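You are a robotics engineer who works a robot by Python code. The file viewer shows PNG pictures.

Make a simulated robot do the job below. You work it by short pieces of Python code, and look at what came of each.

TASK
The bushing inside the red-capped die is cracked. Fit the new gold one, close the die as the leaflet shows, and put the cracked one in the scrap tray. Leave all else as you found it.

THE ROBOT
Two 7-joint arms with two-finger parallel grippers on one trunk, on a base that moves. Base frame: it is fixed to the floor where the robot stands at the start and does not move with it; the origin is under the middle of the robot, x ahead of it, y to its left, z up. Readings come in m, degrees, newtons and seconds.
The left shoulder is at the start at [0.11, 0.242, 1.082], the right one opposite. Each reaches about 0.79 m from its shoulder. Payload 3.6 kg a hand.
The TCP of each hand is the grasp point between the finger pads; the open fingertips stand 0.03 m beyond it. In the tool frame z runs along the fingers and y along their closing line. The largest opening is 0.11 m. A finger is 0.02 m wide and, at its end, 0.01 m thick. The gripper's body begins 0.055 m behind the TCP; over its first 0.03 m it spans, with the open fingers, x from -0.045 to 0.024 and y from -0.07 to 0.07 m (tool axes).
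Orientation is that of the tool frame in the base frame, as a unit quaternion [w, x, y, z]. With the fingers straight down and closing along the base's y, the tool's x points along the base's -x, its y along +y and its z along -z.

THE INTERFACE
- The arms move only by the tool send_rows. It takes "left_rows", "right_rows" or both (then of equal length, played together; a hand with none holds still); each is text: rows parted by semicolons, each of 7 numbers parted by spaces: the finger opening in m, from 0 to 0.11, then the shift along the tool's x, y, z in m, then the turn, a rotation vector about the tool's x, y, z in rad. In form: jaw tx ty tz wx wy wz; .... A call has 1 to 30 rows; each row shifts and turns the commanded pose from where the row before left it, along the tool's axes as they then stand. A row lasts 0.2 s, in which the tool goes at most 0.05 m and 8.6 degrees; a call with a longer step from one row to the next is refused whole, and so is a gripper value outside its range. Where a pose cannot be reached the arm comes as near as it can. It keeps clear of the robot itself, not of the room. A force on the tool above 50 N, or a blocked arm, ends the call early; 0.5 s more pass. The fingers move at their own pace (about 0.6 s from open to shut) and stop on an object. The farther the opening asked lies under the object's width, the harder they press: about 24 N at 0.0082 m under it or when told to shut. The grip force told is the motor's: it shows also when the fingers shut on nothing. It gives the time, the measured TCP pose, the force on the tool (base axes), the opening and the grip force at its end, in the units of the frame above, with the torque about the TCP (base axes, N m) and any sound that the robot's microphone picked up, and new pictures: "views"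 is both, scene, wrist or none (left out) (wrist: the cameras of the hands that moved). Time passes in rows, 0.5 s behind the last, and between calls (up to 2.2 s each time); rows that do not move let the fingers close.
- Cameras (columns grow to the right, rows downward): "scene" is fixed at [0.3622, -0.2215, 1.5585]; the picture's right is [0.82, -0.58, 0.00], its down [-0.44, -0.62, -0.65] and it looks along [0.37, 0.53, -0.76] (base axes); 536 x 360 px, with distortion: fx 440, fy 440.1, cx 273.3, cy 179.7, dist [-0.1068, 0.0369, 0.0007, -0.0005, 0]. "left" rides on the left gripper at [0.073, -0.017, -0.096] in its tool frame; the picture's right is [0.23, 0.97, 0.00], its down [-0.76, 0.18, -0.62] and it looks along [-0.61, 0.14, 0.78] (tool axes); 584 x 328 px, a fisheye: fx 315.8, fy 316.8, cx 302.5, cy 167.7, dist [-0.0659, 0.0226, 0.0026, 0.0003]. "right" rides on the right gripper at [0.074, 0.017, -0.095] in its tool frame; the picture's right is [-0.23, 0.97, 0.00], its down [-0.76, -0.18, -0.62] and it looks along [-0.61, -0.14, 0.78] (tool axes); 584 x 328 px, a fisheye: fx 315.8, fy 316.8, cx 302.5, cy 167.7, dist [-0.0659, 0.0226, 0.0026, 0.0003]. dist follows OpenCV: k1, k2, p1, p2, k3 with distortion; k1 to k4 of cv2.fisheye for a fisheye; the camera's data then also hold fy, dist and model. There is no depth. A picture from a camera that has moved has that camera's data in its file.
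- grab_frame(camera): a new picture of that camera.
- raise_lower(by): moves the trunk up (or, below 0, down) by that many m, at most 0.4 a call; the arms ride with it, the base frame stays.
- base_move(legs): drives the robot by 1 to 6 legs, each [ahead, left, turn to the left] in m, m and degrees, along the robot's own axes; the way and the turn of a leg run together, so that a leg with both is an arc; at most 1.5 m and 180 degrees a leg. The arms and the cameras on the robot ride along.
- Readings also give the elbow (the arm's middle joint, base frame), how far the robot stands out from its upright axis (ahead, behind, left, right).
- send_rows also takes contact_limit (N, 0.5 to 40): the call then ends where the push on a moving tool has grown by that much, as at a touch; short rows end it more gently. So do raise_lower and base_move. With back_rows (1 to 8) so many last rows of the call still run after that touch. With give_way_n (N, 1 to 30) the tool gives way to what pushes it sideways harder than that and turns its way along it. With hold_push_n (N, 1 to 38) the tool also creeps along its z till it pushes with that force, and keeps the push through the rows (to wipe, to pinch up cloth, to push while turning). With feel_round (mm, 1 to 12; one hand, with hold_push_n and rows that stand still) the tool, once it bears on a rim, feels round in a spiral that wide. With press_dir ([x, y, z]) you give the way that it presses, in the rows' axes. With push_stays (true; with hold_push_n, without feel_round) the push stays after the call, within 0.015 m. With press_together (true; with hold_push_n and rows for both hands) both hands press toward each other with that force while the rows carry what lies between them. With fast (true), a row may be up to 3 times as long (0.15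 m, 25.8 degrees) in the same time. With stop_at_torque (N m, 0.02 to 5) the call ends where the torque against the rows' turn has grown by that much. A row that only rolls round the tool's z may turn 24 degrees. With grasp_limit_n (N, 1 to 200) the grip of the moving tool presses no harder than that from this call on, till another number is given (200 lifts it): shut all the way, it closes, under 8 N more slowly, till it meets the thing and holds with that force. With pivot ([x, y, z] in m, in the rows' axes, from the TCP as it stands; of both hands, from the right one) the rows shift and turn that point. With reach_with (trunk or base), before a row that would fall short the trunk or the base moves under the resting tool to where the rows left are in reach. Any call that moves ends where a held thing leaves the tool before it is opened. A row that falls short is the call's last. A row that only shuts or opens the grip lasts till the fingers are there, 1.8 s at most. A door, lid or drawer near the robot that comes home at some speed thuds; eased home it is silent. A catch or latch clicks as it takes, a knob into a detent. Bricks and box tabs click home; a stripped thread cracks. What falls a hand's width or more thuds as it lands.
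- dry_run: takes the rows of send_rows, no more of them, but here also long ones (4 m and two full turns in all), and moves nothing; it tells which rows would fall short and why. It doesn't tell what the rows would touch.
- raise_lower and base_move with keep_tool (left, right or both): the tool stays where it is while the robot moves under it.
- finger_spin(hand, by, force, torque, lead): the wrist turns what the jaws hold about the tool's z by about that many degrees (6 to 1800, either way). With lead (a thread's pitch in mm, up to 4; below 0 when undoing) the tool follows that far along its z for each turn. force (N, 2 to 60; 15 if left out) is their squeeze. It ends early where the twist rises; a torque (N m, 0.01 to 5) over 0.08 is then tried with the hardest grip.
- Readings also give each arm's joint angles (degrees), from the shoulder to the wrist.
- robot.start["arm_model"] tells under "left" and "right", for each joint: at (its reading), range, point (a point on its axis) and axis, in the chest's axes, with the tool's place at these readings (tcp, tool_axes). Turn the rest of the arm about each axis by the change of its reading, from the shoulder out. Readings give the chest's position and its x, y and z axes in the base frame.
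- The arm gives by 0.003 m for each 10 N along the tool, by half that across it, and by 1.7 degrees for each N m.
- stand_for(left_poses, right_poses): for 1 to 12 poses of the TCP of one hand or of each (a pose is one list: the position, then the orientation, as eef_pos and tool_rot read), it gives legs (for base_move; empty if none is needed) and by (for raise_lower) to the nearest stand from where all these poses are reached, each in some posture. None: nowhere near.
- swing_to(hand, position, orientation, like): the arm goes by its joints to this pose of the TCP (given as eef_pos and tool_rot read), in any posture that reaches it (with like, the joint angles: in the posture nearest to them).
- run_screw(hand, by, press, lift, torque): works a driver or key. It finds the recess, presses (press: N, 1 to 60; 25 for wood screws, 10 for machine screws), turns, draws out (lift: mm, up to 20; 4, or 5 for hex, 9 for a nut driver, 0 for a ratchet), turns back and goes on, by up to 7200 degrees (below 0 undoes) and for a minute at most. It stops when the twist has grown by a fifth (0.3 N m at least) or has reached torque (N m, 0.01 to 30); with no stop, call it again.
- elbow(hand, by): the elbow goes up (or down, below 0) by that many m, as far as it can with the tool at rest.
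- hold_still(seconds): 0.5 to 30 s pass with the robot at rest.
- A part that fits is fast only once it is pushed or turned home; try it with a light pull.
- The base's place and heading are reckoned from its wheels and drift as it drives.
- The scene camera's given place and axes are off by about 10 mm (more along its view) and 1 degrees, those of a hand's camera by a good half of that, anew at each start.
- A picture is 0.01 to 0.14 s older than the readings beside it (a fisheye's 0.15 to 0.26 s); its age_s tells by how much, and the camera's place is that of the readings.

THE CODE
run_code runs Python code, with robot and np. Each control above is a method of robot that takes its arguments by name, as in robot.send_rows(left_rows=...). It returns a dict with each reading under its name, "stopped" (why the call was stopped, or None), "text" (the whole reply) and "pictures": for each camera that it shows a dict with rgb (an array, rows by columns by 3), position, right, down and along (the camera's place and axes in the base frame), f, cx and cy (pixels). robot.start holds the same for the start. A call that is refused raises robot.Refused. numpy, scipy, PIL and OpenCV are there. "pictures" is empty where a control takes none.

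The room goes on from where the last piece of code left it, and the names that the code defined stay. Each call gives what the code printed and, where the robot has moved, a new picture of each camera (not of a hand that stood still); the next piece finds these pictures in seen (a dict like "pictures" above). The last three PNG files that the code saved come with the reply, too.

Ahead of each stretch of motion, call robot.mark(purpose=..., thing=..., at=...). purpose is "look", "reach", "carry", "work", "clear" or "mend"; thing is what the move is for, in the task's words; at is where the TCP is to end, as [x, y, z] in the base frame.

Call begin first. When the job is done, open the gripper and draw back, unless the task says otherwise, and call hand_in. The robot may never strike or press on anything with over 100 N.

Request:
begin()

```text
The code runs in /workdir/runs/start0.
time_s: 0.0
left_eef_pos: [0.4105, 0.2402, 1.0351]
left_tool_rot: [0.0, -0.001, 1.0, -0.001]
left_contact_force: [1.0, -0.2, 0.1]
left_moment: [0.0, 0.01, -0.01]
left_gripper_width: 0.1099
left_grasp_force: 0.0
left_joint angles: [125.2, 58.1, -84.2, 124.4, -113.4, 128.6, -156.6]
left_elbow: [0.2882, 0.4914, 1.1505]
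right_eef_pos: [0.3447, -0.0471, 0.9985]
right_tool_rot: [-0.001, -0.001, 1.0, 0.0]
right_contact_force: [-0.5, 0.5, -0.1]
right_moment: [-0.02, -0.01, -0.03]
right_gripper_width: 0.1098
right_grasp_force: 0.1
right_joint angles: [116.1, 21.2, -78.2, 126.5, -111.7, 118.5, -112.6]
right_elbow: [0.4055, -0.3289, 1.1508]
trunk travel left (down, up): [-0.2, 0.563]
robot x, y, heading: [-0.0016, -0.0002, -0.2]
stands out: [0.473, 0.301, 0.555, 0.392]
chest position: [0.0909, 0.0003, 1.0873]
chest axes: [[0.9678, 0.0, -0.2519], [0.0, 1.0, -0.0001], [0.2519, 0.0001, 0.9678]]
at 0 s; pictures: scene, right, left
```

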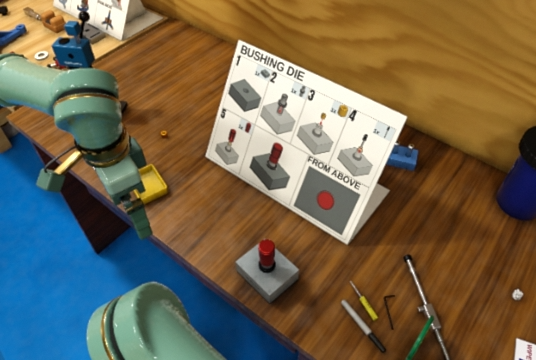

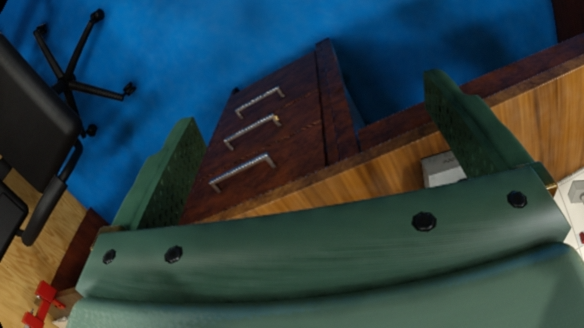

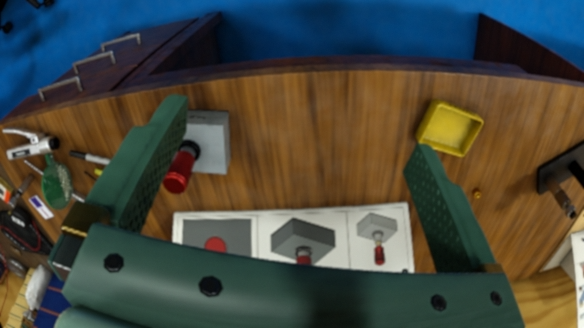

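```python
import cv2, numpy as np
from PIL import Image
print(robot.start.keys())
p=robot.start['pictures']
for k,v in p.items():
    print(k,{a:(b if a!='rgb' else b.shape) for a,b in v.items()})
print(robot.start['arm_model'])
def up(img,box,s,name):
    x0,y0,x1,y1=box
    c=img[y0:y1,x0:x1]
    c=cv2.resize(c,None,fx=s,fy=s,interpolation=cv2.INTER_CUBIC)
    Image.fromarray(c).save(name)
up(p['scene']['rgb'],(195,30,425,250),5,'a.png')
up(p['scene']['rgb'],(110,100,330,320),5,'b.png')
up(p['left']['rgb'],(130,80,520,290),3,'c.png')
```

```text
dict_keys(['stopped', 'text', 'time_s', 'left_eef_pos', 'left_tool_rot', 'left_contact_force', 'left_moment', 'left_gripper_width', 'left_grasp_force', 'left_joint angles', 'left_elbow', 'right_eef_pos', 'right_tool_rot', 'right_contact_force', 'right_moment', 'right_gripper_width', 'right_grasp_force', 'right_joint angles', 'right_elbow', 'trunk travel left (down, up)', 'robot x, y, heading', 'stands out', 'chest position', 'chest axes', 'pictures', 'arm_model'])
scene {'position': array([ 0.3622, -0.2215,  1.5585]), 'right': array([ 0.8151, -0.5793,  0.    ]), 'down': array([-0.4426, -0.6227, -0.6453]), 'along': array([ 0.3739,  0.526 , -0.7639]), 'f': 440.0, 'cx': 273.3, 'cy': 179.7, 'fy': 440.1, 'dist': array([-0.1068,  0.0369,  0.0007, -0.0005,  0.    ]), 'model': 'radial', 'age_s': 0.087, 'rgb': (360, 536, 3)}
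right {'position': array([ 0.2707, -0.0292,  1.0929]), 'right': array([ 0.2252,  0.9743, -0.0013]), 'down': array([ 0.7626, -0.1754,  0.6227]), 'along': array([ 0.6065, -0.1412, -0.7825]), 'f': 315.8, 'cx': 302.5, 'cy': 167.7, 'fy': 316.8, 'dist': array([-0.0659,  0.0226,  0.0026,  0.0003]), 'model': 'fisheye', 'age_s': 0.239, 'rgb': (328, 584, 3)}
left {'position': array([0.3372, 0.2222, 1.1318]), 'right': array([-0.2292,  0.9734, -0.0027]), 'down': array([0.7625, 0.1812, 0.6211]), 'along': array([ 0.605 ,  0.1403, -0.7837]), 'f': 315.8, 'cx': 302.5, 'cy': 167.7, 'fy': 316.8, 'dist': array([-0.0659,  0.0226,  0.0026,  0.0003]), 'model': 'fisheye', 'age_s': 0.228, 'rgb': (328, 584, 3)}
{'left': {'at': [125.17, 58.13, -84.17, 124.35, -113.42, 128.58, -156.63], 'range': [[-66.0, 170.0], [-23.0, 147.0], [-147.0, 147.0], [2.0, 144.0], [-164.0, 164.0], [-164.0, 164.0], [-172.0, 172.0]], 'point': [[0.0193, 0.1736, 0.0002], [0.0193, 0.2416, 0.0002], [0.0597, 0.3211, 0.0287], [0.1723, 0.4912, 0.1118], [0.2187, 0.4189, 0.156], [0.2732, 0.2401, 0.2145], [0.287, 0.24, 0.1613]], 'axis': [[0.0, -1.0, -0.0001], [-0.5764, -0.0001, 0.8171], [-0.4314, -0.8493, -0.3044], [0.644, -0.0535, -0.7632], [-0.2782, 0.9129, -0.2988], [0.2055, 0.7966, 0.5685], [-0.2514, 0.002, 0.9679]], 'slides': [False, False, False, False, False, False, False], 'tcp': [0.321, 0.2398, 0.0306], 'tool_axes': [[-0.9679, -0.0021, -0.2514], [-0.0015, 1.0, -0.0024], [0.2514, -0.002, -0.9679]]}, 'right': {'at': [116.08, 21.21, -78.18, 126.54, -111.74, 118.45, -112.62], 'range': [[-66.0, 170.0], [-23.0, 147.0], [-147.0, 147.0], [2.0, 144.0], [-164.0, 164.0], [-164.0, 164.0], [-172.0, 172.0]], 'point': [[0.0193, -0.1738, 0.0001], [0.0193, -0.2418, 0.0001], [0.0976, -0.2757, 0.0385], [0.2871, -0.3281, 0.1381], [0.2816, -0.2333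, 0.1562], [0.2199, -0.0476, 0.1619], [0.2337, -0.0476, 0.1086]], 'axis': [[0.0, -1.0, -0.0001], [0.4402, 0.0001, -0.8979], [0.8371, -0.3619, 0.4103], [-0.4974, -0.1911, 0.8462], [-0.3153, 0.9485, 0.0288], [-0.6482, 0.3327, -0.685], [0.2513, 0.0001, -0.9679]], 'slides': [False, False, False, False, False, False, False], 'tcp': [0.2676, -0.0476, -0.022], 'tool_axes': [[-0.9679, -0.0005, -0.2513], [-0.0006, 1.0, 0.0], [0.2513, 0.0001, -0.9679]]}}
at 0 s; pictures: a.png, b.png, c.png
```

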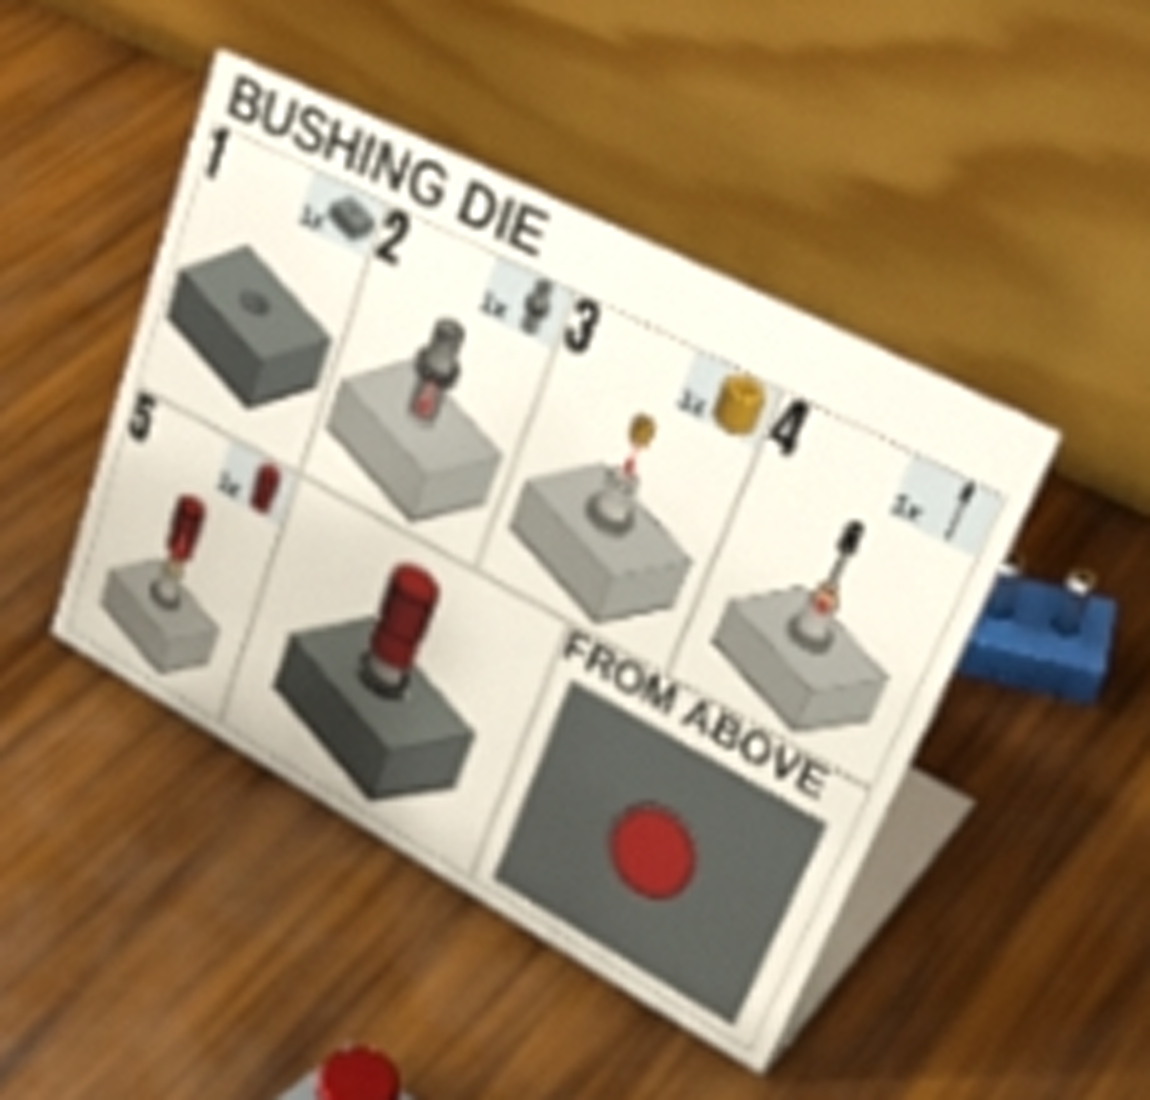

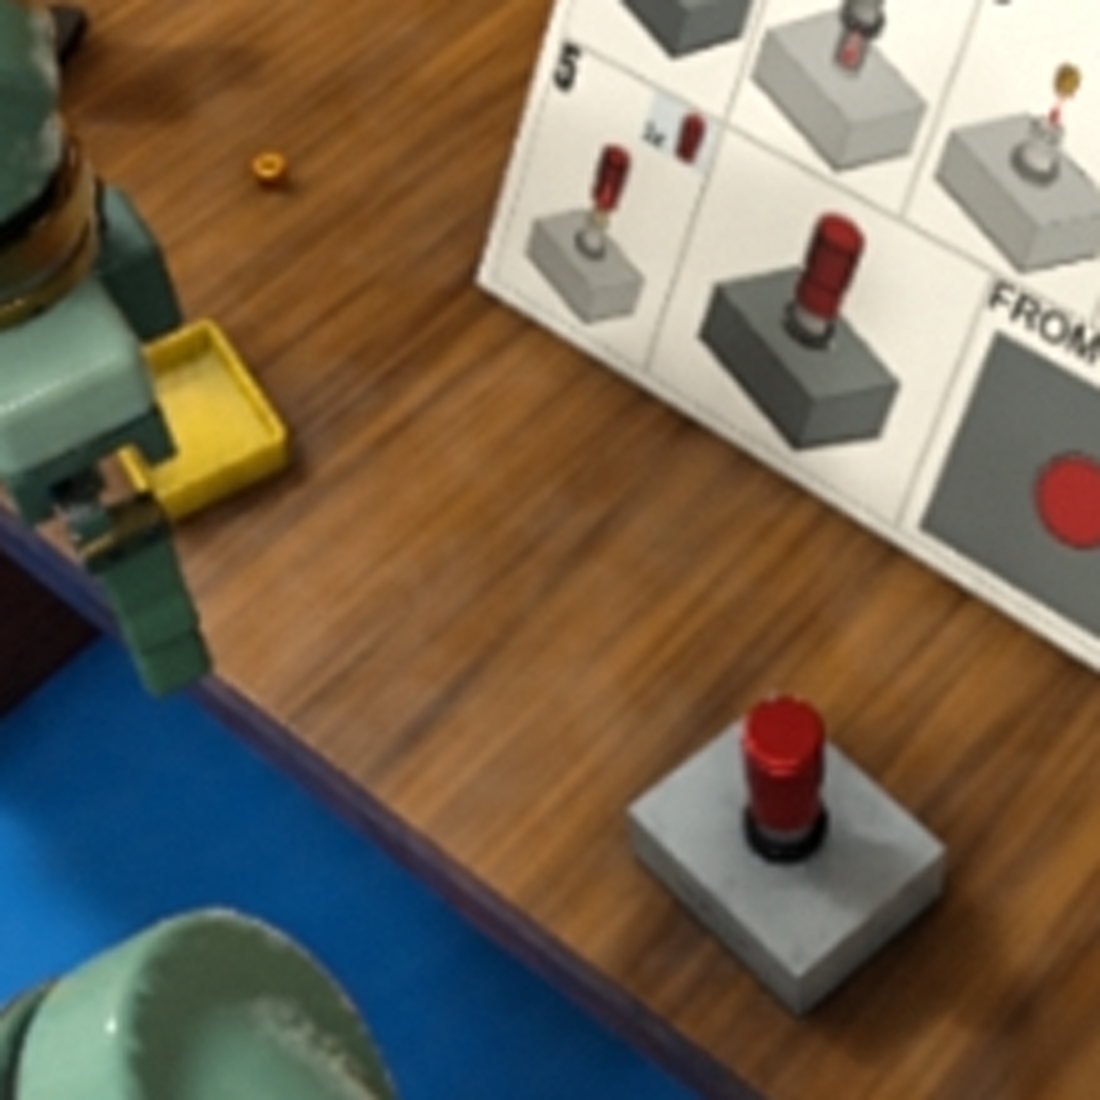

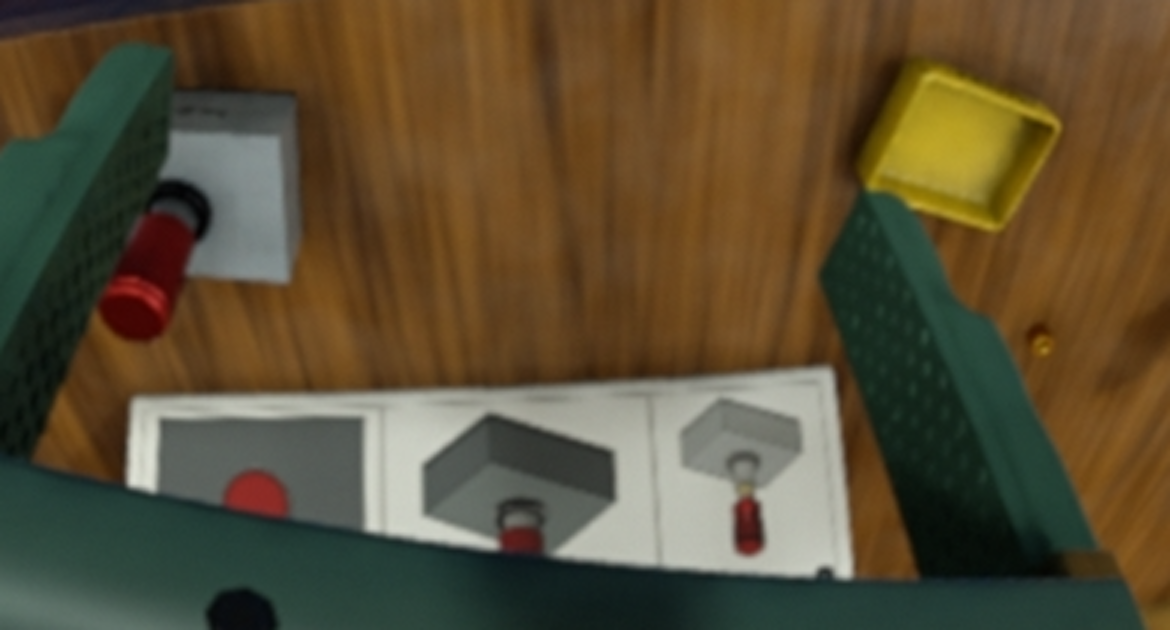

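```python
from scipy.spatial.transform import Rotation as Rot
def Kof(c): return np.array([[c['f'],0,c['cx']],[0,c.get('fy',c['f']),c['cy']],[0,0,1.]])
def Rof(c):
    R=np.array([c['right'],c['down'],c['along']]).T
    u,s,vt=np.linalg.svd(R); return u@vt
def ray(c,u,v):
    pt=np.array([[[u,v]]],float)
    if c['model']=='fisheye': n=cv2.fisheye.undistortPoints(pt,Kof(c),np.array(c['dist'],float))[0,0]
    else: n=cv2.undistortPoints(pt,Kof(c),np.array(c['dist'],float))[0,0]
    d=Rof(c)@np.array([n[0],n[1],1.]); return d/np.linalg.norm(d)
def proj(c,P):
    P=np.atleast_2d(np.array(P,float))
    Q=(P-c['position'])@Rof(c)
    if c['model']=='fisheye':
        r=np.hypot(Q[:,0],Q[:,1]); th=np.arctan2(r,Q[:,2]); k=c['dist']
        thd=th*(1+k[0]*th**2+k[1]*th**4+k[2]*th**6+k[3]*th**8)
        s=thd/np.maximum(r,1e-12)
        return np.stack([c['f']*Q[:,0]*s+c['cx'],c['fy']*Q[:,1]*s+c['cy']],1)
    o,_=cv2.projectPoints(Q.reshape(-1,1,3),np.zeros(3),np.zeros(3),Kof(c),np.array(c['dist'],float))
    return o.reshape(-1,2)
def onz(c,u,v,z):
    d=ray(c,u,v); t=(z-c['position'][2])/d[2]; return c['position']+t*d
def tri(obs):
    A=np.zeros((3,3));b=np.zeros(3)
    for c,u,v in obs:
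        d=ray(c,u,v);M=np.eye(3)-np.outer(d,d);A+=M;b+=M@c['position']
    P=np.linalg.solve(A,b)
    return P,[np.round(proj(c,P)[0]-[u,v],1) for c,u,v in obs]
def avg(cam,n=8):
    ims=[]
    for i in range(n):
        r=robot.grab_frame(camera=cam); c=r['pictures'][cam]; ims.append(c['rgb'].astype(float))
    c=dict(c); c['rgb']=np.clip(np.mean(ims,0)+.5,0,255).astype(np.uint8); c['f32']=np.mean(ims,0)
    return c
S0=avg('scene');L0=avg('left');R0=avg('right',2)
up(S0['rgb'],(225,225,315,315),11,'a.png')
up(S0['rgb'],(285,90,405,200),9,'b.png')
up(S0['rgb'],(0,0,536,360),2.5,'c.png')
```

```text
at 0 s; pictures: a.png, b.png, c.png
```

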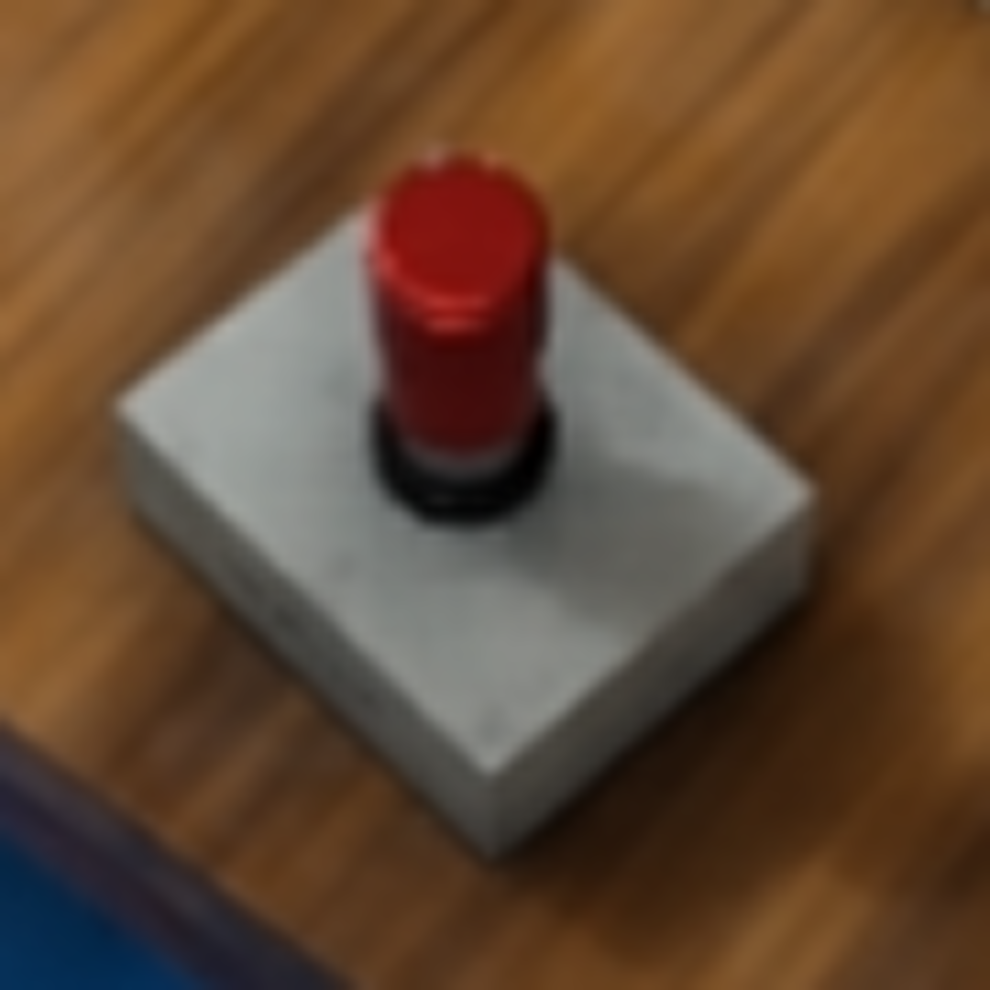

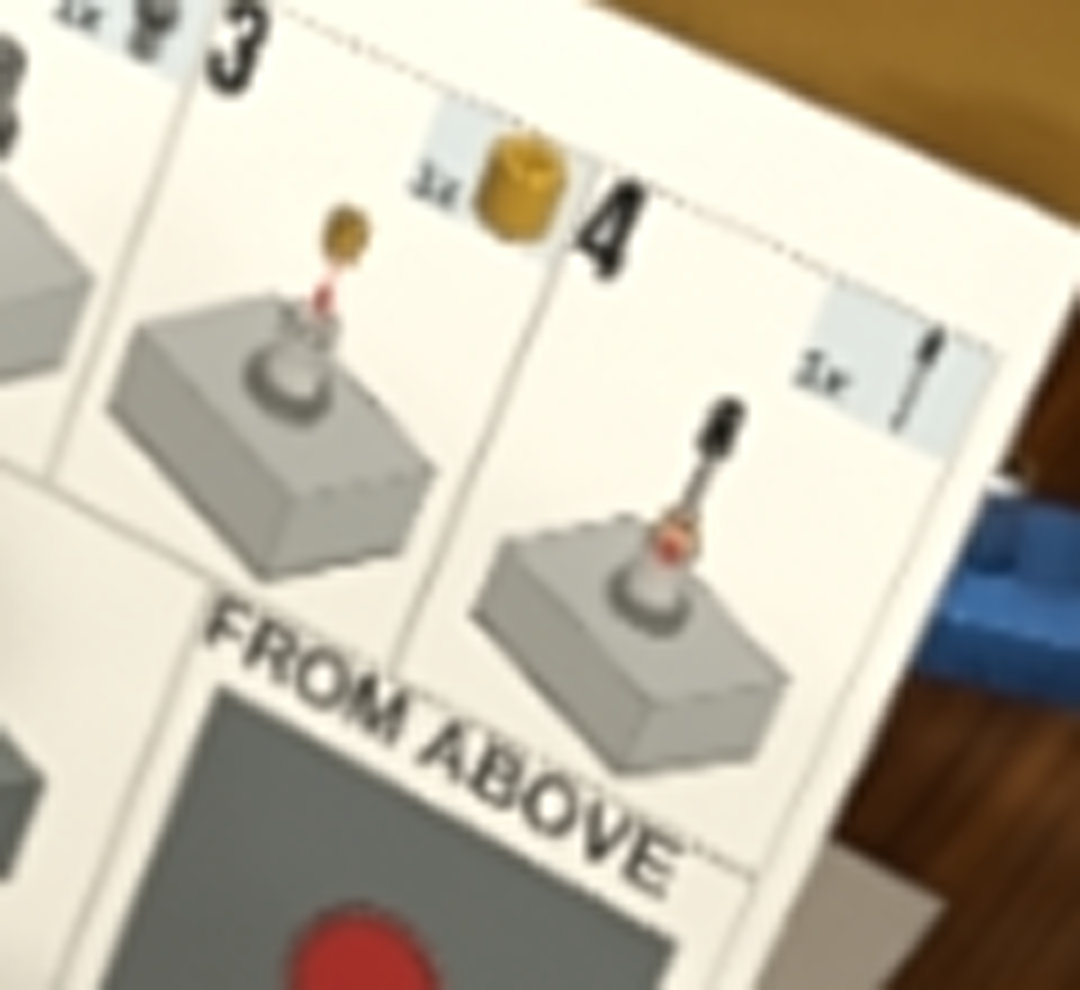

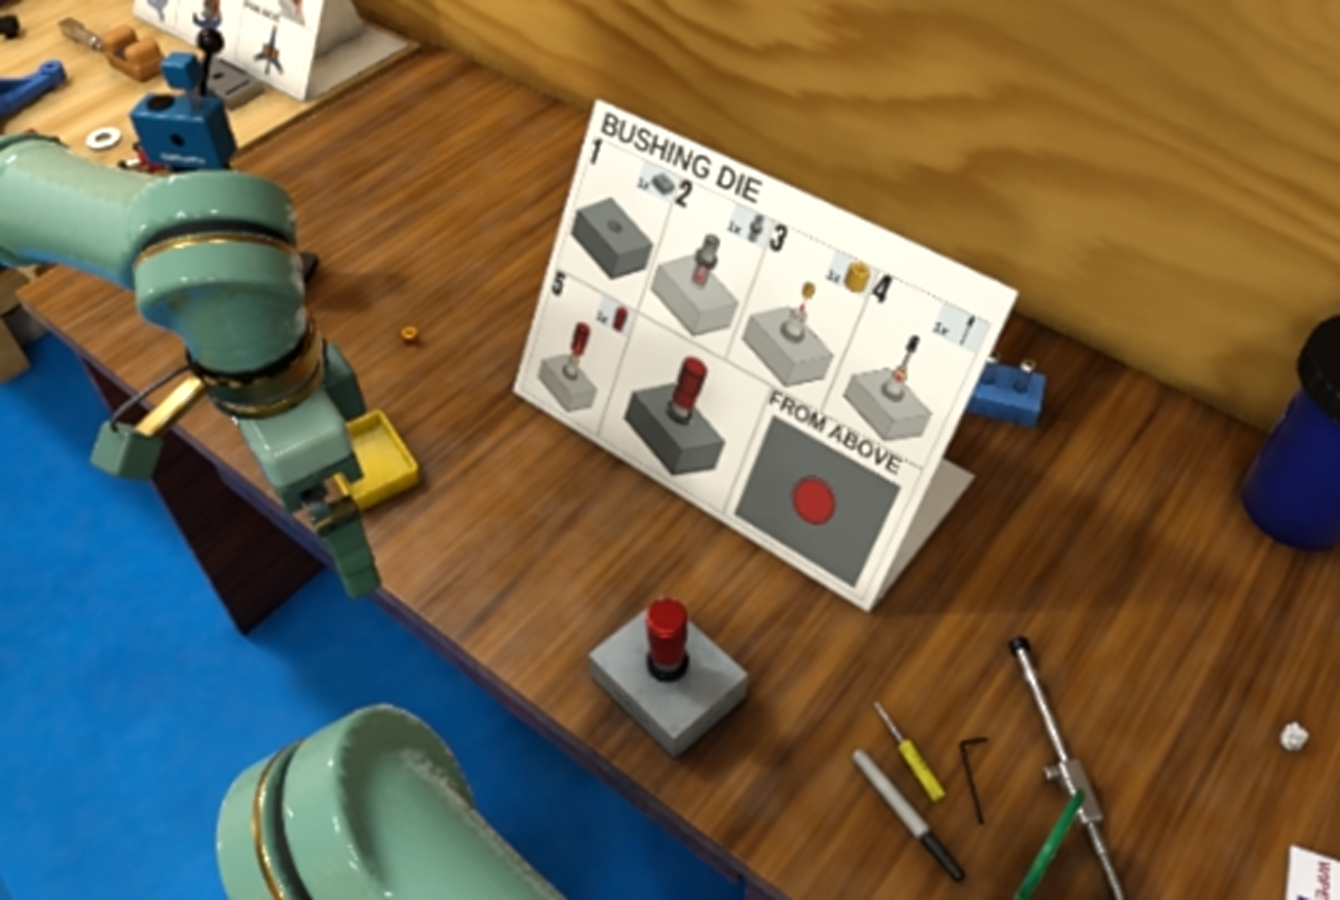

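```python
up(L0['rgb'],(150,100,250,200),10,'a.png')
up(L0['rgb'],(400,90,520,210),9,'b.png')
up(S0['rgb'],(125,115,185,215),10,'c.png')
```

```text
at 0 s; pictures: a.png, b.png, c.png
```

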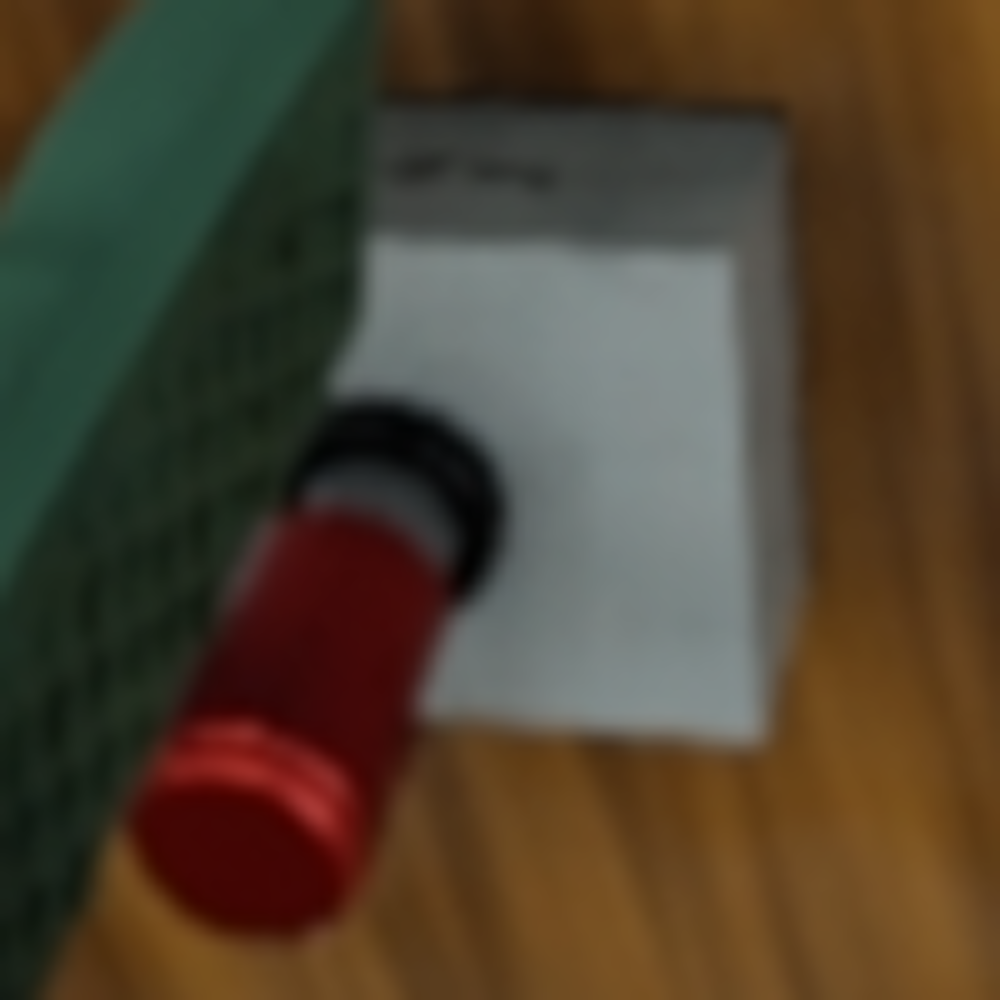

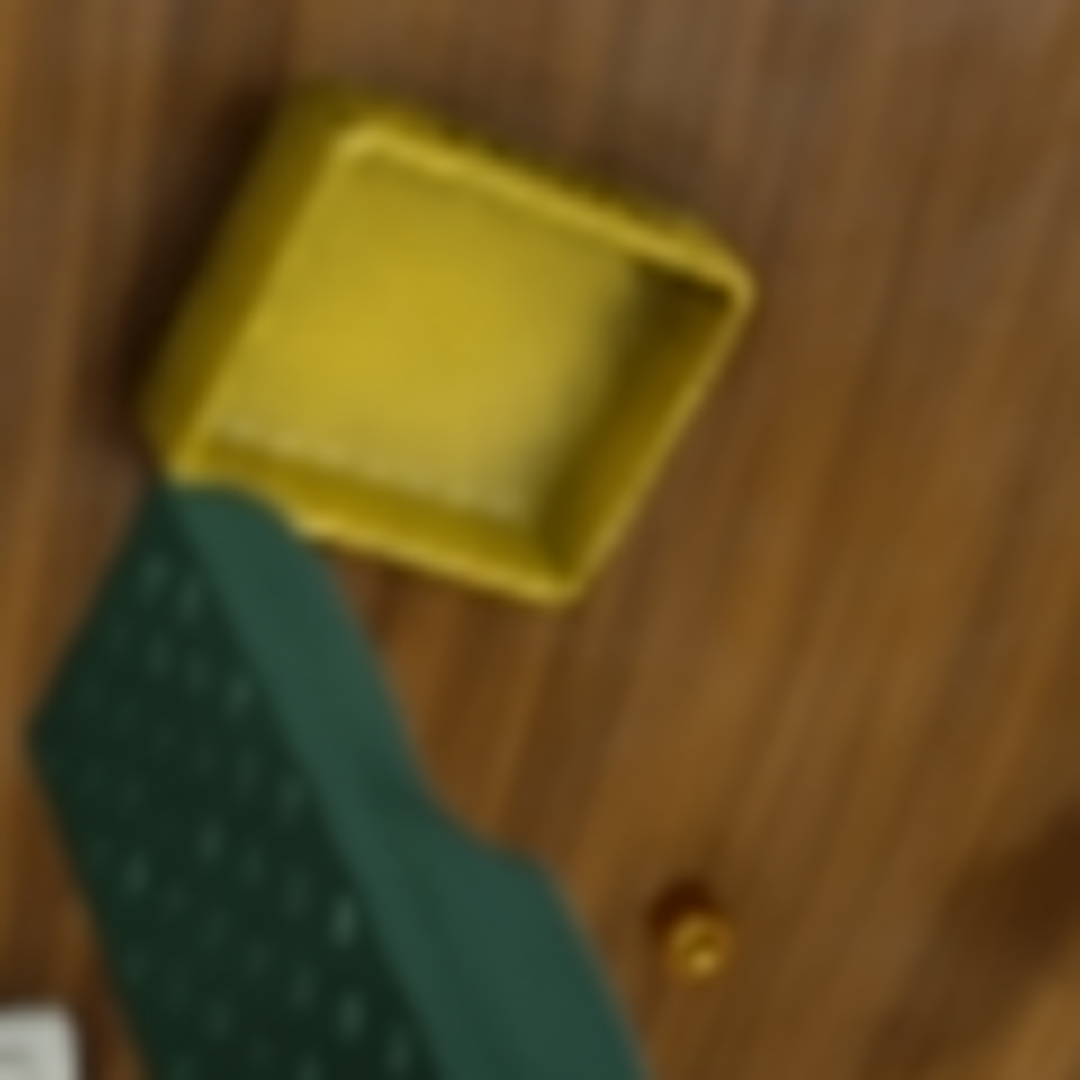

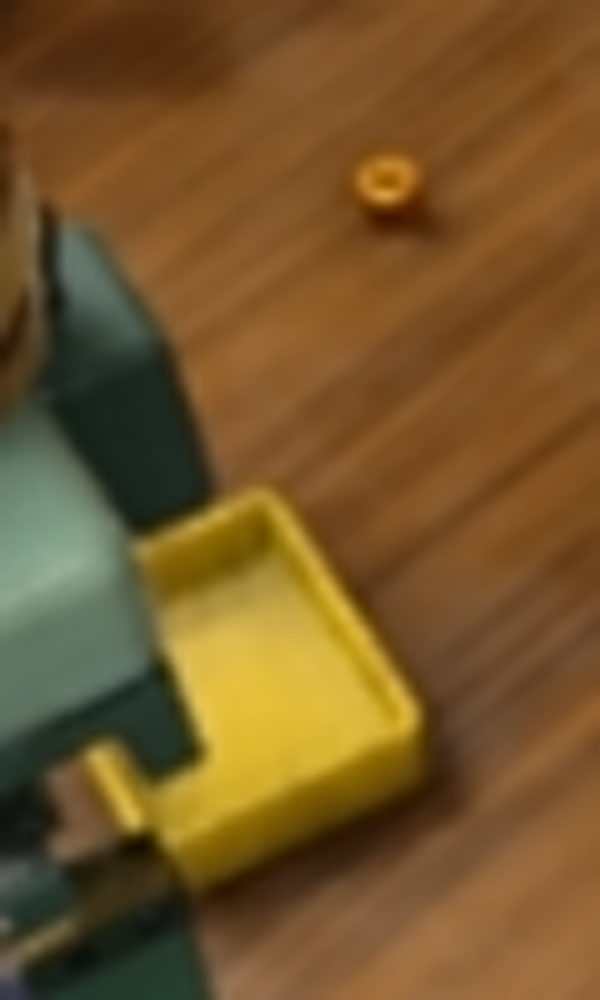

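```python
def px(X,Y,x0,y0,s): return ((X+.5)/s-.5+x0,(Y+.5)/s-.5+y0)
sa=lambda X,Y:(S0,)+px(X,Y,225,225,11)
la=lambda X,Y:(L0,)+px(X,Y,150,100,10)
lb=lambda X,Y:(L0,)+px(X,Y,400,90,9)
sc=lambda X,Y:(S0,)+px(X,Y,125,115,10)
np.set_printoptions(precision=4,suppress=True,linewidth=160)
print('cap top',tri([sa(460,235),la(242,850)]))
print('blk near-left top',tri([sa(115,408),la(732,255)]))
print('blk near-left bot',tri([sa(128,505),la(785,120)]))
print('gold top',tri([sc(388,180),lb(698,945)]))
print('tray far-left',tri([sc(262,492),lb(565,600)]))
print('tray far-right',tri([sc(418,718),lb(172,470)]))
print('leaf left bottom',tri([(S0,205.6,156.2),(L0,407,202)]))
print('leaf right bottom',tri([(S0,347.5,244.3),(L0,173.5,212)]))
```

```text
cap top (array([0.595 , 0.128 , 0.8754]), [array([-0.1,  0.4]), array([0.2, 0.6])])
blk near-left top (array([0.5488, 0.1702, 0.8043]), [array([-0.2,  0.5]), array([0.2, 0.8])])
blk near-left bot (array([0.5485, 0.1698, 0.7698]), [array([-0.2,  0.5]), array([0.2, 0.7])])
gold top (array([0.6089, 0.6187, 0.7651]), [array([0.5, 1.1]), array([1.2, 1. ])])
tray far-left (array([0.5297, 0.5189, 0.7841]), [array([0.3, 1.2]), array([1.2, 1.4])])
tray far-right (array([0.5293, 0.438 , 0.7786]), [array([-0.1,  1.5]), array([1.2, 2.1])])
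leaf left bottom (array([0.6586, 0.4857, 0.7596]), [array([0.2, 1. ]), array([0.9, 1.2])])
leaf right bottom (array([0.7703, 0.0852, 0.7706]), [array([-0.1,  0.8]), array([0.4, 0.9])])
at 0 s; pictures: none, as the robot has not moved
```

```python
for n,a in dict(nl=sa(115,408),nr=sa(490,772),fr=sa(817,492)).items(): print(n,onz(*a,0.8043))
print('capw',np.linalg.norm(onz(*sa(370,235),.8754)-onz(*sa(549,235),.8754)))
print('flange',np.linalg.norm(onz(*sa(368,435),.81)-onz(*sa(558,435),.81)))
print('gold',np.linalg.norm(onz(*sc(352,180),.7651)-onz(*sc(424,180),.7651)))
for n,(u,v) in dict(pen1=(343,301),pen2=(384,351),sd=(351,281),edge1=(225,290),edge2=(150,236),press=(127,104),lefttop=(239,41)).items(): print(n,onz(S0,u,v,.77))
for n,(u,v) in dict(p1=(538,168),p2=(541,193),p3=(583,142),p4=(570,212)).items(): print(n,onz(L0,u,v,.77))

ST={'r':robot.start}
def q2R(q): return Rot.from_quat([q[1],q[2],q[3],q[0]])
def R2q(R): q=R.as_quat(); return [q[3],q[0],q[1],q[2]]
def pose(h,r=None):
    r=r or ST['r']; return np.array(r[h+'_eef_pos'],float),q2R(r[h+'_tool_rot'])
DOWN=q2R([0,0,1,0])
def Rdown(yaw): return Rot.from_euler('z',yaw,degrees=True)*DOWN
def rows_from(p0,R0,traj):
    out=[];p=np.array(p0,float);R=R0
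    for (pp,RR,j) in traj:
        t=R.inv().apply(np.array(pp)-p); w=(R.inv()*RR).as_rotvec()
        out.append('%.5f %.6f %.6f %.6f %.6f %.6f %.6f'%(j,*t,*w)); p=np.array(pp,float);R=RR
    return '; '.join(out)
def path(p0,R0,j0,pts,R1=None,j1=None,step=0.035,astep=7.,n=None,rad=0.03,rspan=(0,1),jspan=(0,1)):
    # smooth path through the points, corners rounded, eased at both ends
    P=[np.array(p0,float)]+[np.array(p,float) for p in pts]
    R1=R0 if R1 is None else R1; j1=j0 if j1 is None else j1
    D=[P[0]]
    for i in range(1,len(P)-1):
        a=P[i-1]-P[i];b=P[i+1]-P[i];la_=np.linalg.norm(a);lb_=np.linalg.norm(b)
        A=P[i]+a/la_*min(rad,la_*.5);B=P[i]+b/lb_*min(rad,lb_*.5)
        for t in np.linspace(0,1,15): D.append((1-t)**2*A+2*t*(1-t)*P[i]+t*t*B)
    D.append(P[-1]);D=np.array(D)
    s=np.r_[0,np.cumsum(np.linalg.norm(np.diff(D,axis=0),axis=1)+1e-12)];Ltot=s[-1]
    w=(R0.inv()*R1).as_rotvec();ang=np.degrees(np.linalg.norm(w))
    if n is None: n=int(max(2,np.ceil(max(Ltot/step,ang/astep/(rspan[1]-rspan[0]))*1.3)))
    x=(np.arange(n)+.5)/n; v=np.minimum(1,np.minimum(x,1-x)/.22); f=np.cumsum(v)/v.sum()
    tr=[]
    for u in f:
        p=np.array([np.interp(u*Ltot,s,D[:,k]) for k in range(3)])
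        ur=np.clip((u-rspan[0])/(rspan[1]-rspan[0]),0,1);uj=np.clip((u-jspan[0])/(jspan[1]-jspan[0]),0,1)
        tr.append((p,R0*Rot.from_rotvec(w*ur),j0+(j1-j0)*uj))
    return tr
JAW={'left':0.11,'right':0.11}
def show(r,hs=('left','right')):
    print('stopped:',r['stopped'],'t',r.get('time_s'))
    for h in hs:
        p,R=pose(h,r); M=R.as_matrix()
        print(h,p,'yaw %.2f'%np.degrees(np.arctan2(-M[1,0],-M[0,0])),'z',M[:,2],'F',r[h+'_contact_force'],'M',r[h+'_moment'],'w',r[h+'_gripper_width'],'g',r[h+'_grasp_force'])
    for l in r['text'].split('\n'):
        if not any(l.startswith(k) for k in ('left_','right_','time_s','trunk tr','robot x','stands','chest')): print('  |',l)
p,R=pose('right')
tr=path(p,R,.11,[[0.56,0.10,0.96]],Rdown(35),0.07)
print(len(tr),robot.dry_run(right_rows=rows_from(p,R,tr+[([0.595,0.128,0.93],Rdown(35),.07),([0.595,0.128,0.85],Rdown(35),.07)]))['text'])
```

```text
nl [0.5497 0.1709 0.8043]
nr [0.5638 0.0755 0.8043]
fr [0.6408 0.0857 0.8043]
capw 0.02940132396160796
flange 0.03320828684812628
gold 0.01911144999695482
pen1 [ 0.6807 -0.0044  0.77  ]
pen2 [ 0.6771 -0.1216  0.77  ]
sd [0.7215 0.0186 0.77  ]
edge1 [0.5085 0.1467 0.77  ]
edge2 [0.4424 0.3457 0.77  ]
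press [0.5755 0.7837 0.77  ]
lefttop [0.999  0.8666 0.77  ]
p1 [0.5141 0.7209 0.77  ]
p2 [0.5668 0.7863 0.77  ]
p3 [0.4246 0.8139 0.77  ]
p4 [0.599  0.9687 0.77  ]
10 right hand would fall short: row 9, 10, 11, 12 (row 9: joint 7 at its end (1 is at the shoulder); short by 0.025 m and 3.0 degrees; the last pose is in reach with the trunk moved by -0.05 m; with reach_with the robot looks for a place from which the rows are in reach)
at 0 s; pictures: scene
```

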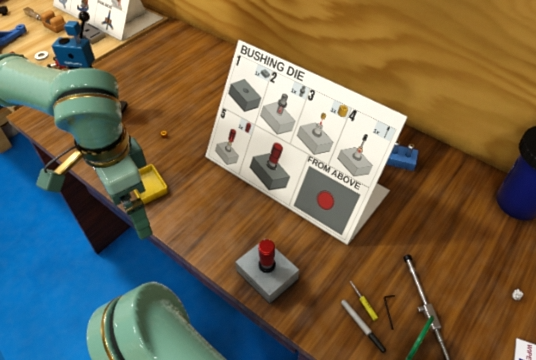

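```python
def dry(h,wps):
    p,R=pose(h)
    tr=[(np.array(a),Rdown(y) if np.isscalar(y) else y,.06) for a,y in wps]
    return robot.dry_run(**{h+'_rows':rows_from(p,R,tr)})['text']
for y in (-30,-15,0,10,20):
    print(y,dry('right',[([0.56,0.10,0.96],y),([0.595,0.128,0.93],y),([0.595,0.128,0.85],y),([0.595,0.128,0.93],y),([0.6,0.0,0.93],y),([0.6,0.0,0.81],y)]))
for y in (-60,-45,-30,-15,0,15):
    print('L',y,dry('left',[([0.56,0.15,0.96],y),([0.595,0.128,0.93],y),([0.595,0.128,0.85],y),([0.595,0.128,0.93],y),([0.49,0.48,0.9],y),([0.49,0.48,0.82],y),([0.609,0.619,0.9],y),([0.609,0.619,0.795],y)]))
```

```text
-30 right hand would fall short: row 2, 3, 4 (row 2: joint 2 at its end (1 is at the shoulder); short by 0.017 m and 0.0 degrees; another posture of the arm reaches the last pose; with reach_with the robot looks for a place from which the rows are in reach)
-15 right hand would fall short: row 2, 3, 4 (row 2: joint 2 at its end (1 is at the shoulder); short by 0.017 m and 0.0 degrees; another posture of the arm reaches the last pose; with reach_with the robot looks for a place from which the rows are in reach)
0 right hand would fall short: row 2, 3, 4 (row 2: joint 2 at its end (1 is at the shoulder); short by 0.017 m and 0.0 degrees; another posture of the arm reaches the last pose; with reach_with the robot looks for a place from which the rows are in reach)
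10 right hand would fall short: row 2, 3, 4 (row 2: joint 2, 7 at its end (1 is at the shoulder); short by 0.019 m and 0.0 degrees; another posture of the arm reaches the last pose; with reach_with the robot looks for a place from which the rows are in reach)
20 right hand would fall short: row 2, 3, 4, 5 (row 2: joint 7 at its end (1 is at the shoulder); short by 0.049 m and 0.0 degrees; another posture of the arm reaches the last pose; with reach_with the robot looks for a place from which the rows are in reach)
L -60 left hand would fall short: row 1, 2, 3, 4, 5, 6, 7, 8 (row 1: joint 7 at its end (1 is at the shoulder); short by 0.116 m and 36.0 degrees; the last pose is in reach with the trunk moved by -0.1 m; with reach_with the robot looks for a place from which the rows are in reach)
L -45 left hand would fall short: row 1, 2, 3, 4, 5, 6, 7, 8 (row 1: joint 7 at its end (1 is at the shoulder); short by 0.091 m and 22.0 degrees; the last pose is in reach with the trunk moved by -0.1 m; with reach_with the robot looks for a place from which the rows are in reach)
L -30 left hand would fall short: row 1, 2, 3, 4, 5, 6, 7, 8 (row 1: joint 7 at its end (1 is at the shoulder); short by 0.048 m and 8.0 degrees; the last pose is in reach with the trunk moved by -0.1 m; with reach_with the robot looks for a place from which the rows are in reach)
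L -15 left hand would fall short: row 5, 6, 7, 8 (row 5: joint 7 at its end (1 is at the shoulder); short by 0.283 m and 0.0 degrees; the last pose is in reach with the trunk moved by -0.1 m; with reach_with the robot looks for a place from which the rows are in reach)
L 0 left hand would fall short: row 5, 6, 7, 8 (row 5: joint 3, 7 at its end (1 is at the shoulder); short by 0.115 m and 0.0 degrees; the last pose is in reach with the trunk moved by -0.1 m; with reach_with the robot looks for a place from which the rows are in reach)
L 15 left hand would fall short: row 5, 7, 8 (row 5: joint 3, 7 at its end (1 is at the shoulder); short by 0.018 m and 0.0 degrees; the last pose is in reach with the trunk moved by -0.1 m; with reach_with the robot looks for a place from which the rows are in reach)
at 0 s; pictures: scene
```

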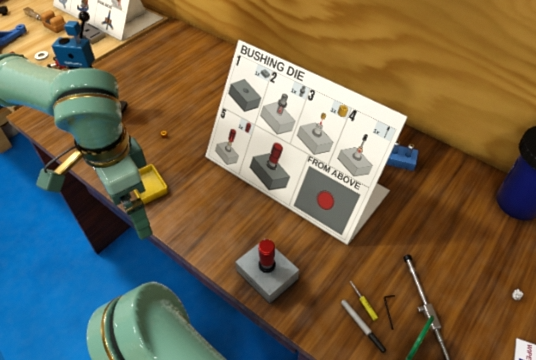

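```python
AM=robot.start['arm_model']
from scipy.optimize import least_squares
def fk(h,q,chest=None,allp=False):
    m=AM[h];R=np.eye(3);t=np.zeros(3);pts=[]
    for i in range(7):
        a=np.array(m['axis'][i]);a=a/np.linalg.norm(a);pt=np.array(m['point'][i])
        pts.append(R@pt+t)
        Ri=cv2.Rodrigues(a*np.radians(q[i]-m['at'][i]))[0]
        t=R@(pt-Ri@pt)+t;R=R@Ri
    p=R@np.array(m['tcp'])+t;Rt=R@np.array(m['tool_axes']).T
    cp,cR=chest if chest else (np.array(ST['r']['chest position']),np.array(ST['r']['chest axes']).T)
    if allp: return np.array([cR@x+cp for x in pts+[p]])
    return cR@p+cp,cR@Rt
for h in ('left','right'): print(fk(h,AM[h]['at']),fk(h,AM[h]['at'],allp=True))
def ik(h,p,R,q0,chest=None,mid=0.0):
    rg=np.array(AM[h]['range']);Rm=R.as_matrix();q0=np.array(q0,float)
    def f(q):
        pp,RR=fk(h,q,chest)
        marg=np.minimum(q-rg[:,0],rg[:,1]-q)
        return np.r_[(pp-p)*1000,cv2.Rodrigues(RR.T@Rm)[0].ravel()*300,(q-q0)*0.003,np.maximum(0,25-marg)*0.02]
    s=least_squares(f,np.clip(q0,rg[:,0]+.1,rg[:,1]-.1),bounds=(rg[:,0],rg[:,1]))
    return s.x,np.linalg.norm(s.fun[:6])
for h,P in (('right',[0.595,0.128,0.86]),('left',[0.595,0.128,0.86]),('left',[0.609,0.619,0.795]),('left',[0.49,0.48,0.82])):
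    for y in (-60,-30,0,30,60,90):
        q,e=ik(h,np.array(P),Rdown(y),AM[h]['at']);print(h,P,y,np.round(q),round(e,1))
def P7(p,y): return list(p)+R2q(Rdown(y))
print(robot.stand_for(left_poses=[P7([0.595,0.128,0.86],0),P7([0.609,0.619,0.795],40),P7([0.49,0.48,0.82],40)],right_poses=[P7([0.595,0.128,0.86],0),P7([0.595,0.128,0.97],0)])['text'])
```

```text
(array([0.4093, 0.2401, 1.036 ]), array([[-1.0001, -0.0021, -0.0005],
       [-0.0021,  1.    , -0.0021],
       [ 0.0005, -0.002 , -1.0001]])) [[0.1096 0.1739 1.0826]
 [0.1096 0.2419 1.0826]
 [0.1559 0.3214 1.1   ]
 [0.2858 0.4915 1.152 ]
 [0.3419 0.4192 1.1831]
 [0.4093 0.2404 1.2261]
 [0.4093 0.2403 1.1711]
 [0.4093 0.2401 1.036 ]]
(array([ 0.3443, -0.0473,  0.9986]), array([[-1.    , -0.0006, -0.0006],
       [-0.0005,  1.    ,  0.    ],
       [ 0.0006,  0.0001, -1.    ]])) [[ 0.1096 -0.1735  1.0826]
 [ 0.1096 -0.2415  1.0826]
 [ 0.1951 -0.2754  1.1   ]
 [ 0.4035 -0.3278  1.1487]
 [ 0.4028 -0.233   1.1676]
 [ 0.3445 -0.0473  1.1886]
 [ 0.3444 -0.0473  1.1335]
 [ 0.3443 -0.0473  0.9986]]
right [0.595, 0.128, 0.86] -60 [ 101.  -23.  -90.   29. -126.  104. -101.] 13.3
right [0.595, 0.128, 0.86] -30 [ 101.  -23.  -90.   29. -126.  104. -131.] 13.3
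right [0.595, 0.128, 0.86] 0 [ 101.  -23.  -90.   29. -126.  104. -161.] 13.3
right [0.595, 0.128, 0.86] 30 [ 113.  -19. -117.   46.  -90.   85. -172.] 34.4
right [0.595, 0.128, 0.86] 60 [ 121.  -13. -123.   71.  -90.   65. -172.] 94.6
right [0.595, 0.128, 0.86] 90 [ 132.  -17. -136.   88.  -90.   38. -172.] 149.9
left [0.595, 0.128, 0.86] -60 [ 135.   13. -143.  102.  -90.   47. -172.] 87.1
left [0.595, 0.128, 0.86] -30 [ 124.   19. -127.   86.  -90.   73. -172.] 22.6
left [0.595, 0.128, 0.86] 0 [ 109.   24. -102.   79. -113.   96. -155.] 0.0
left [0.595, 0.128, 0.86] 30 [ 102.   25.  -93.   79. -124.  104. -128.] 0.0
left [0.595, 0.128, 0.86] 60 [ 100.   25.  -89.   79. -128.  108. -100.] 0.0
left [0.595, 0.128, 0.86] 90 [  99.   25.  -88.   79. -129.  108.  -70.] 0.0
left [0.609, 0.619, 0.795] -60 [ 110.   61. -147.   77. -141.   22. -172.] 223.6
left [0.609, 0.619, 0.795] -30 [ 119.   60. -147.   81. -119.   43. -172.] 179.4
left [0.609, 0.619, 0.795] 0 [ 123.   57. -147.   72.  -98.   54. -172.] 124.1
left [0.609, 0.619, 0.795] 30 [ 112.   56. -131.   53.  -90.   70. -172.] 68.2
left [0.609, 0.619, 0.795] 60 [  98.   45. -115.   20.  -90.   87. -172.] 27.8
left [0.609, 0.619, 0.795] 90 [  95.   42. -104.   11.  -99.   91. -149.] 26.0
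left [0.49, 0.48, 0.82] -60 [ 124.   62. -147.  115. -142.   58. -172.] 176.1
left [0.49, 0.48, 0.82] -30 [ 132.   66. -147.  110. -123.   66. -172.] 106.5
left [0.49, 0.48, 0.82] 0 [ 137.   69. -147.  100. -107.   73. -172.] 32.3
left [0.49, 0.48, 0.82] 30 [ 104.   76. -102.   93. -118.   92. -160.] 0.0
left [0.49, 0.48, 0.82] 60 [  94.   76.  -91.   93. -122.   95. -131.] 0.0
left [0.49, 0.48, 0.82] 90 [  95.   76.  -92.   93. -122.   95. -101.] 0.0
legs: [[0.15, 0.075, 0.0]]
by: 0.0
at 0 s; pictures: scene
```

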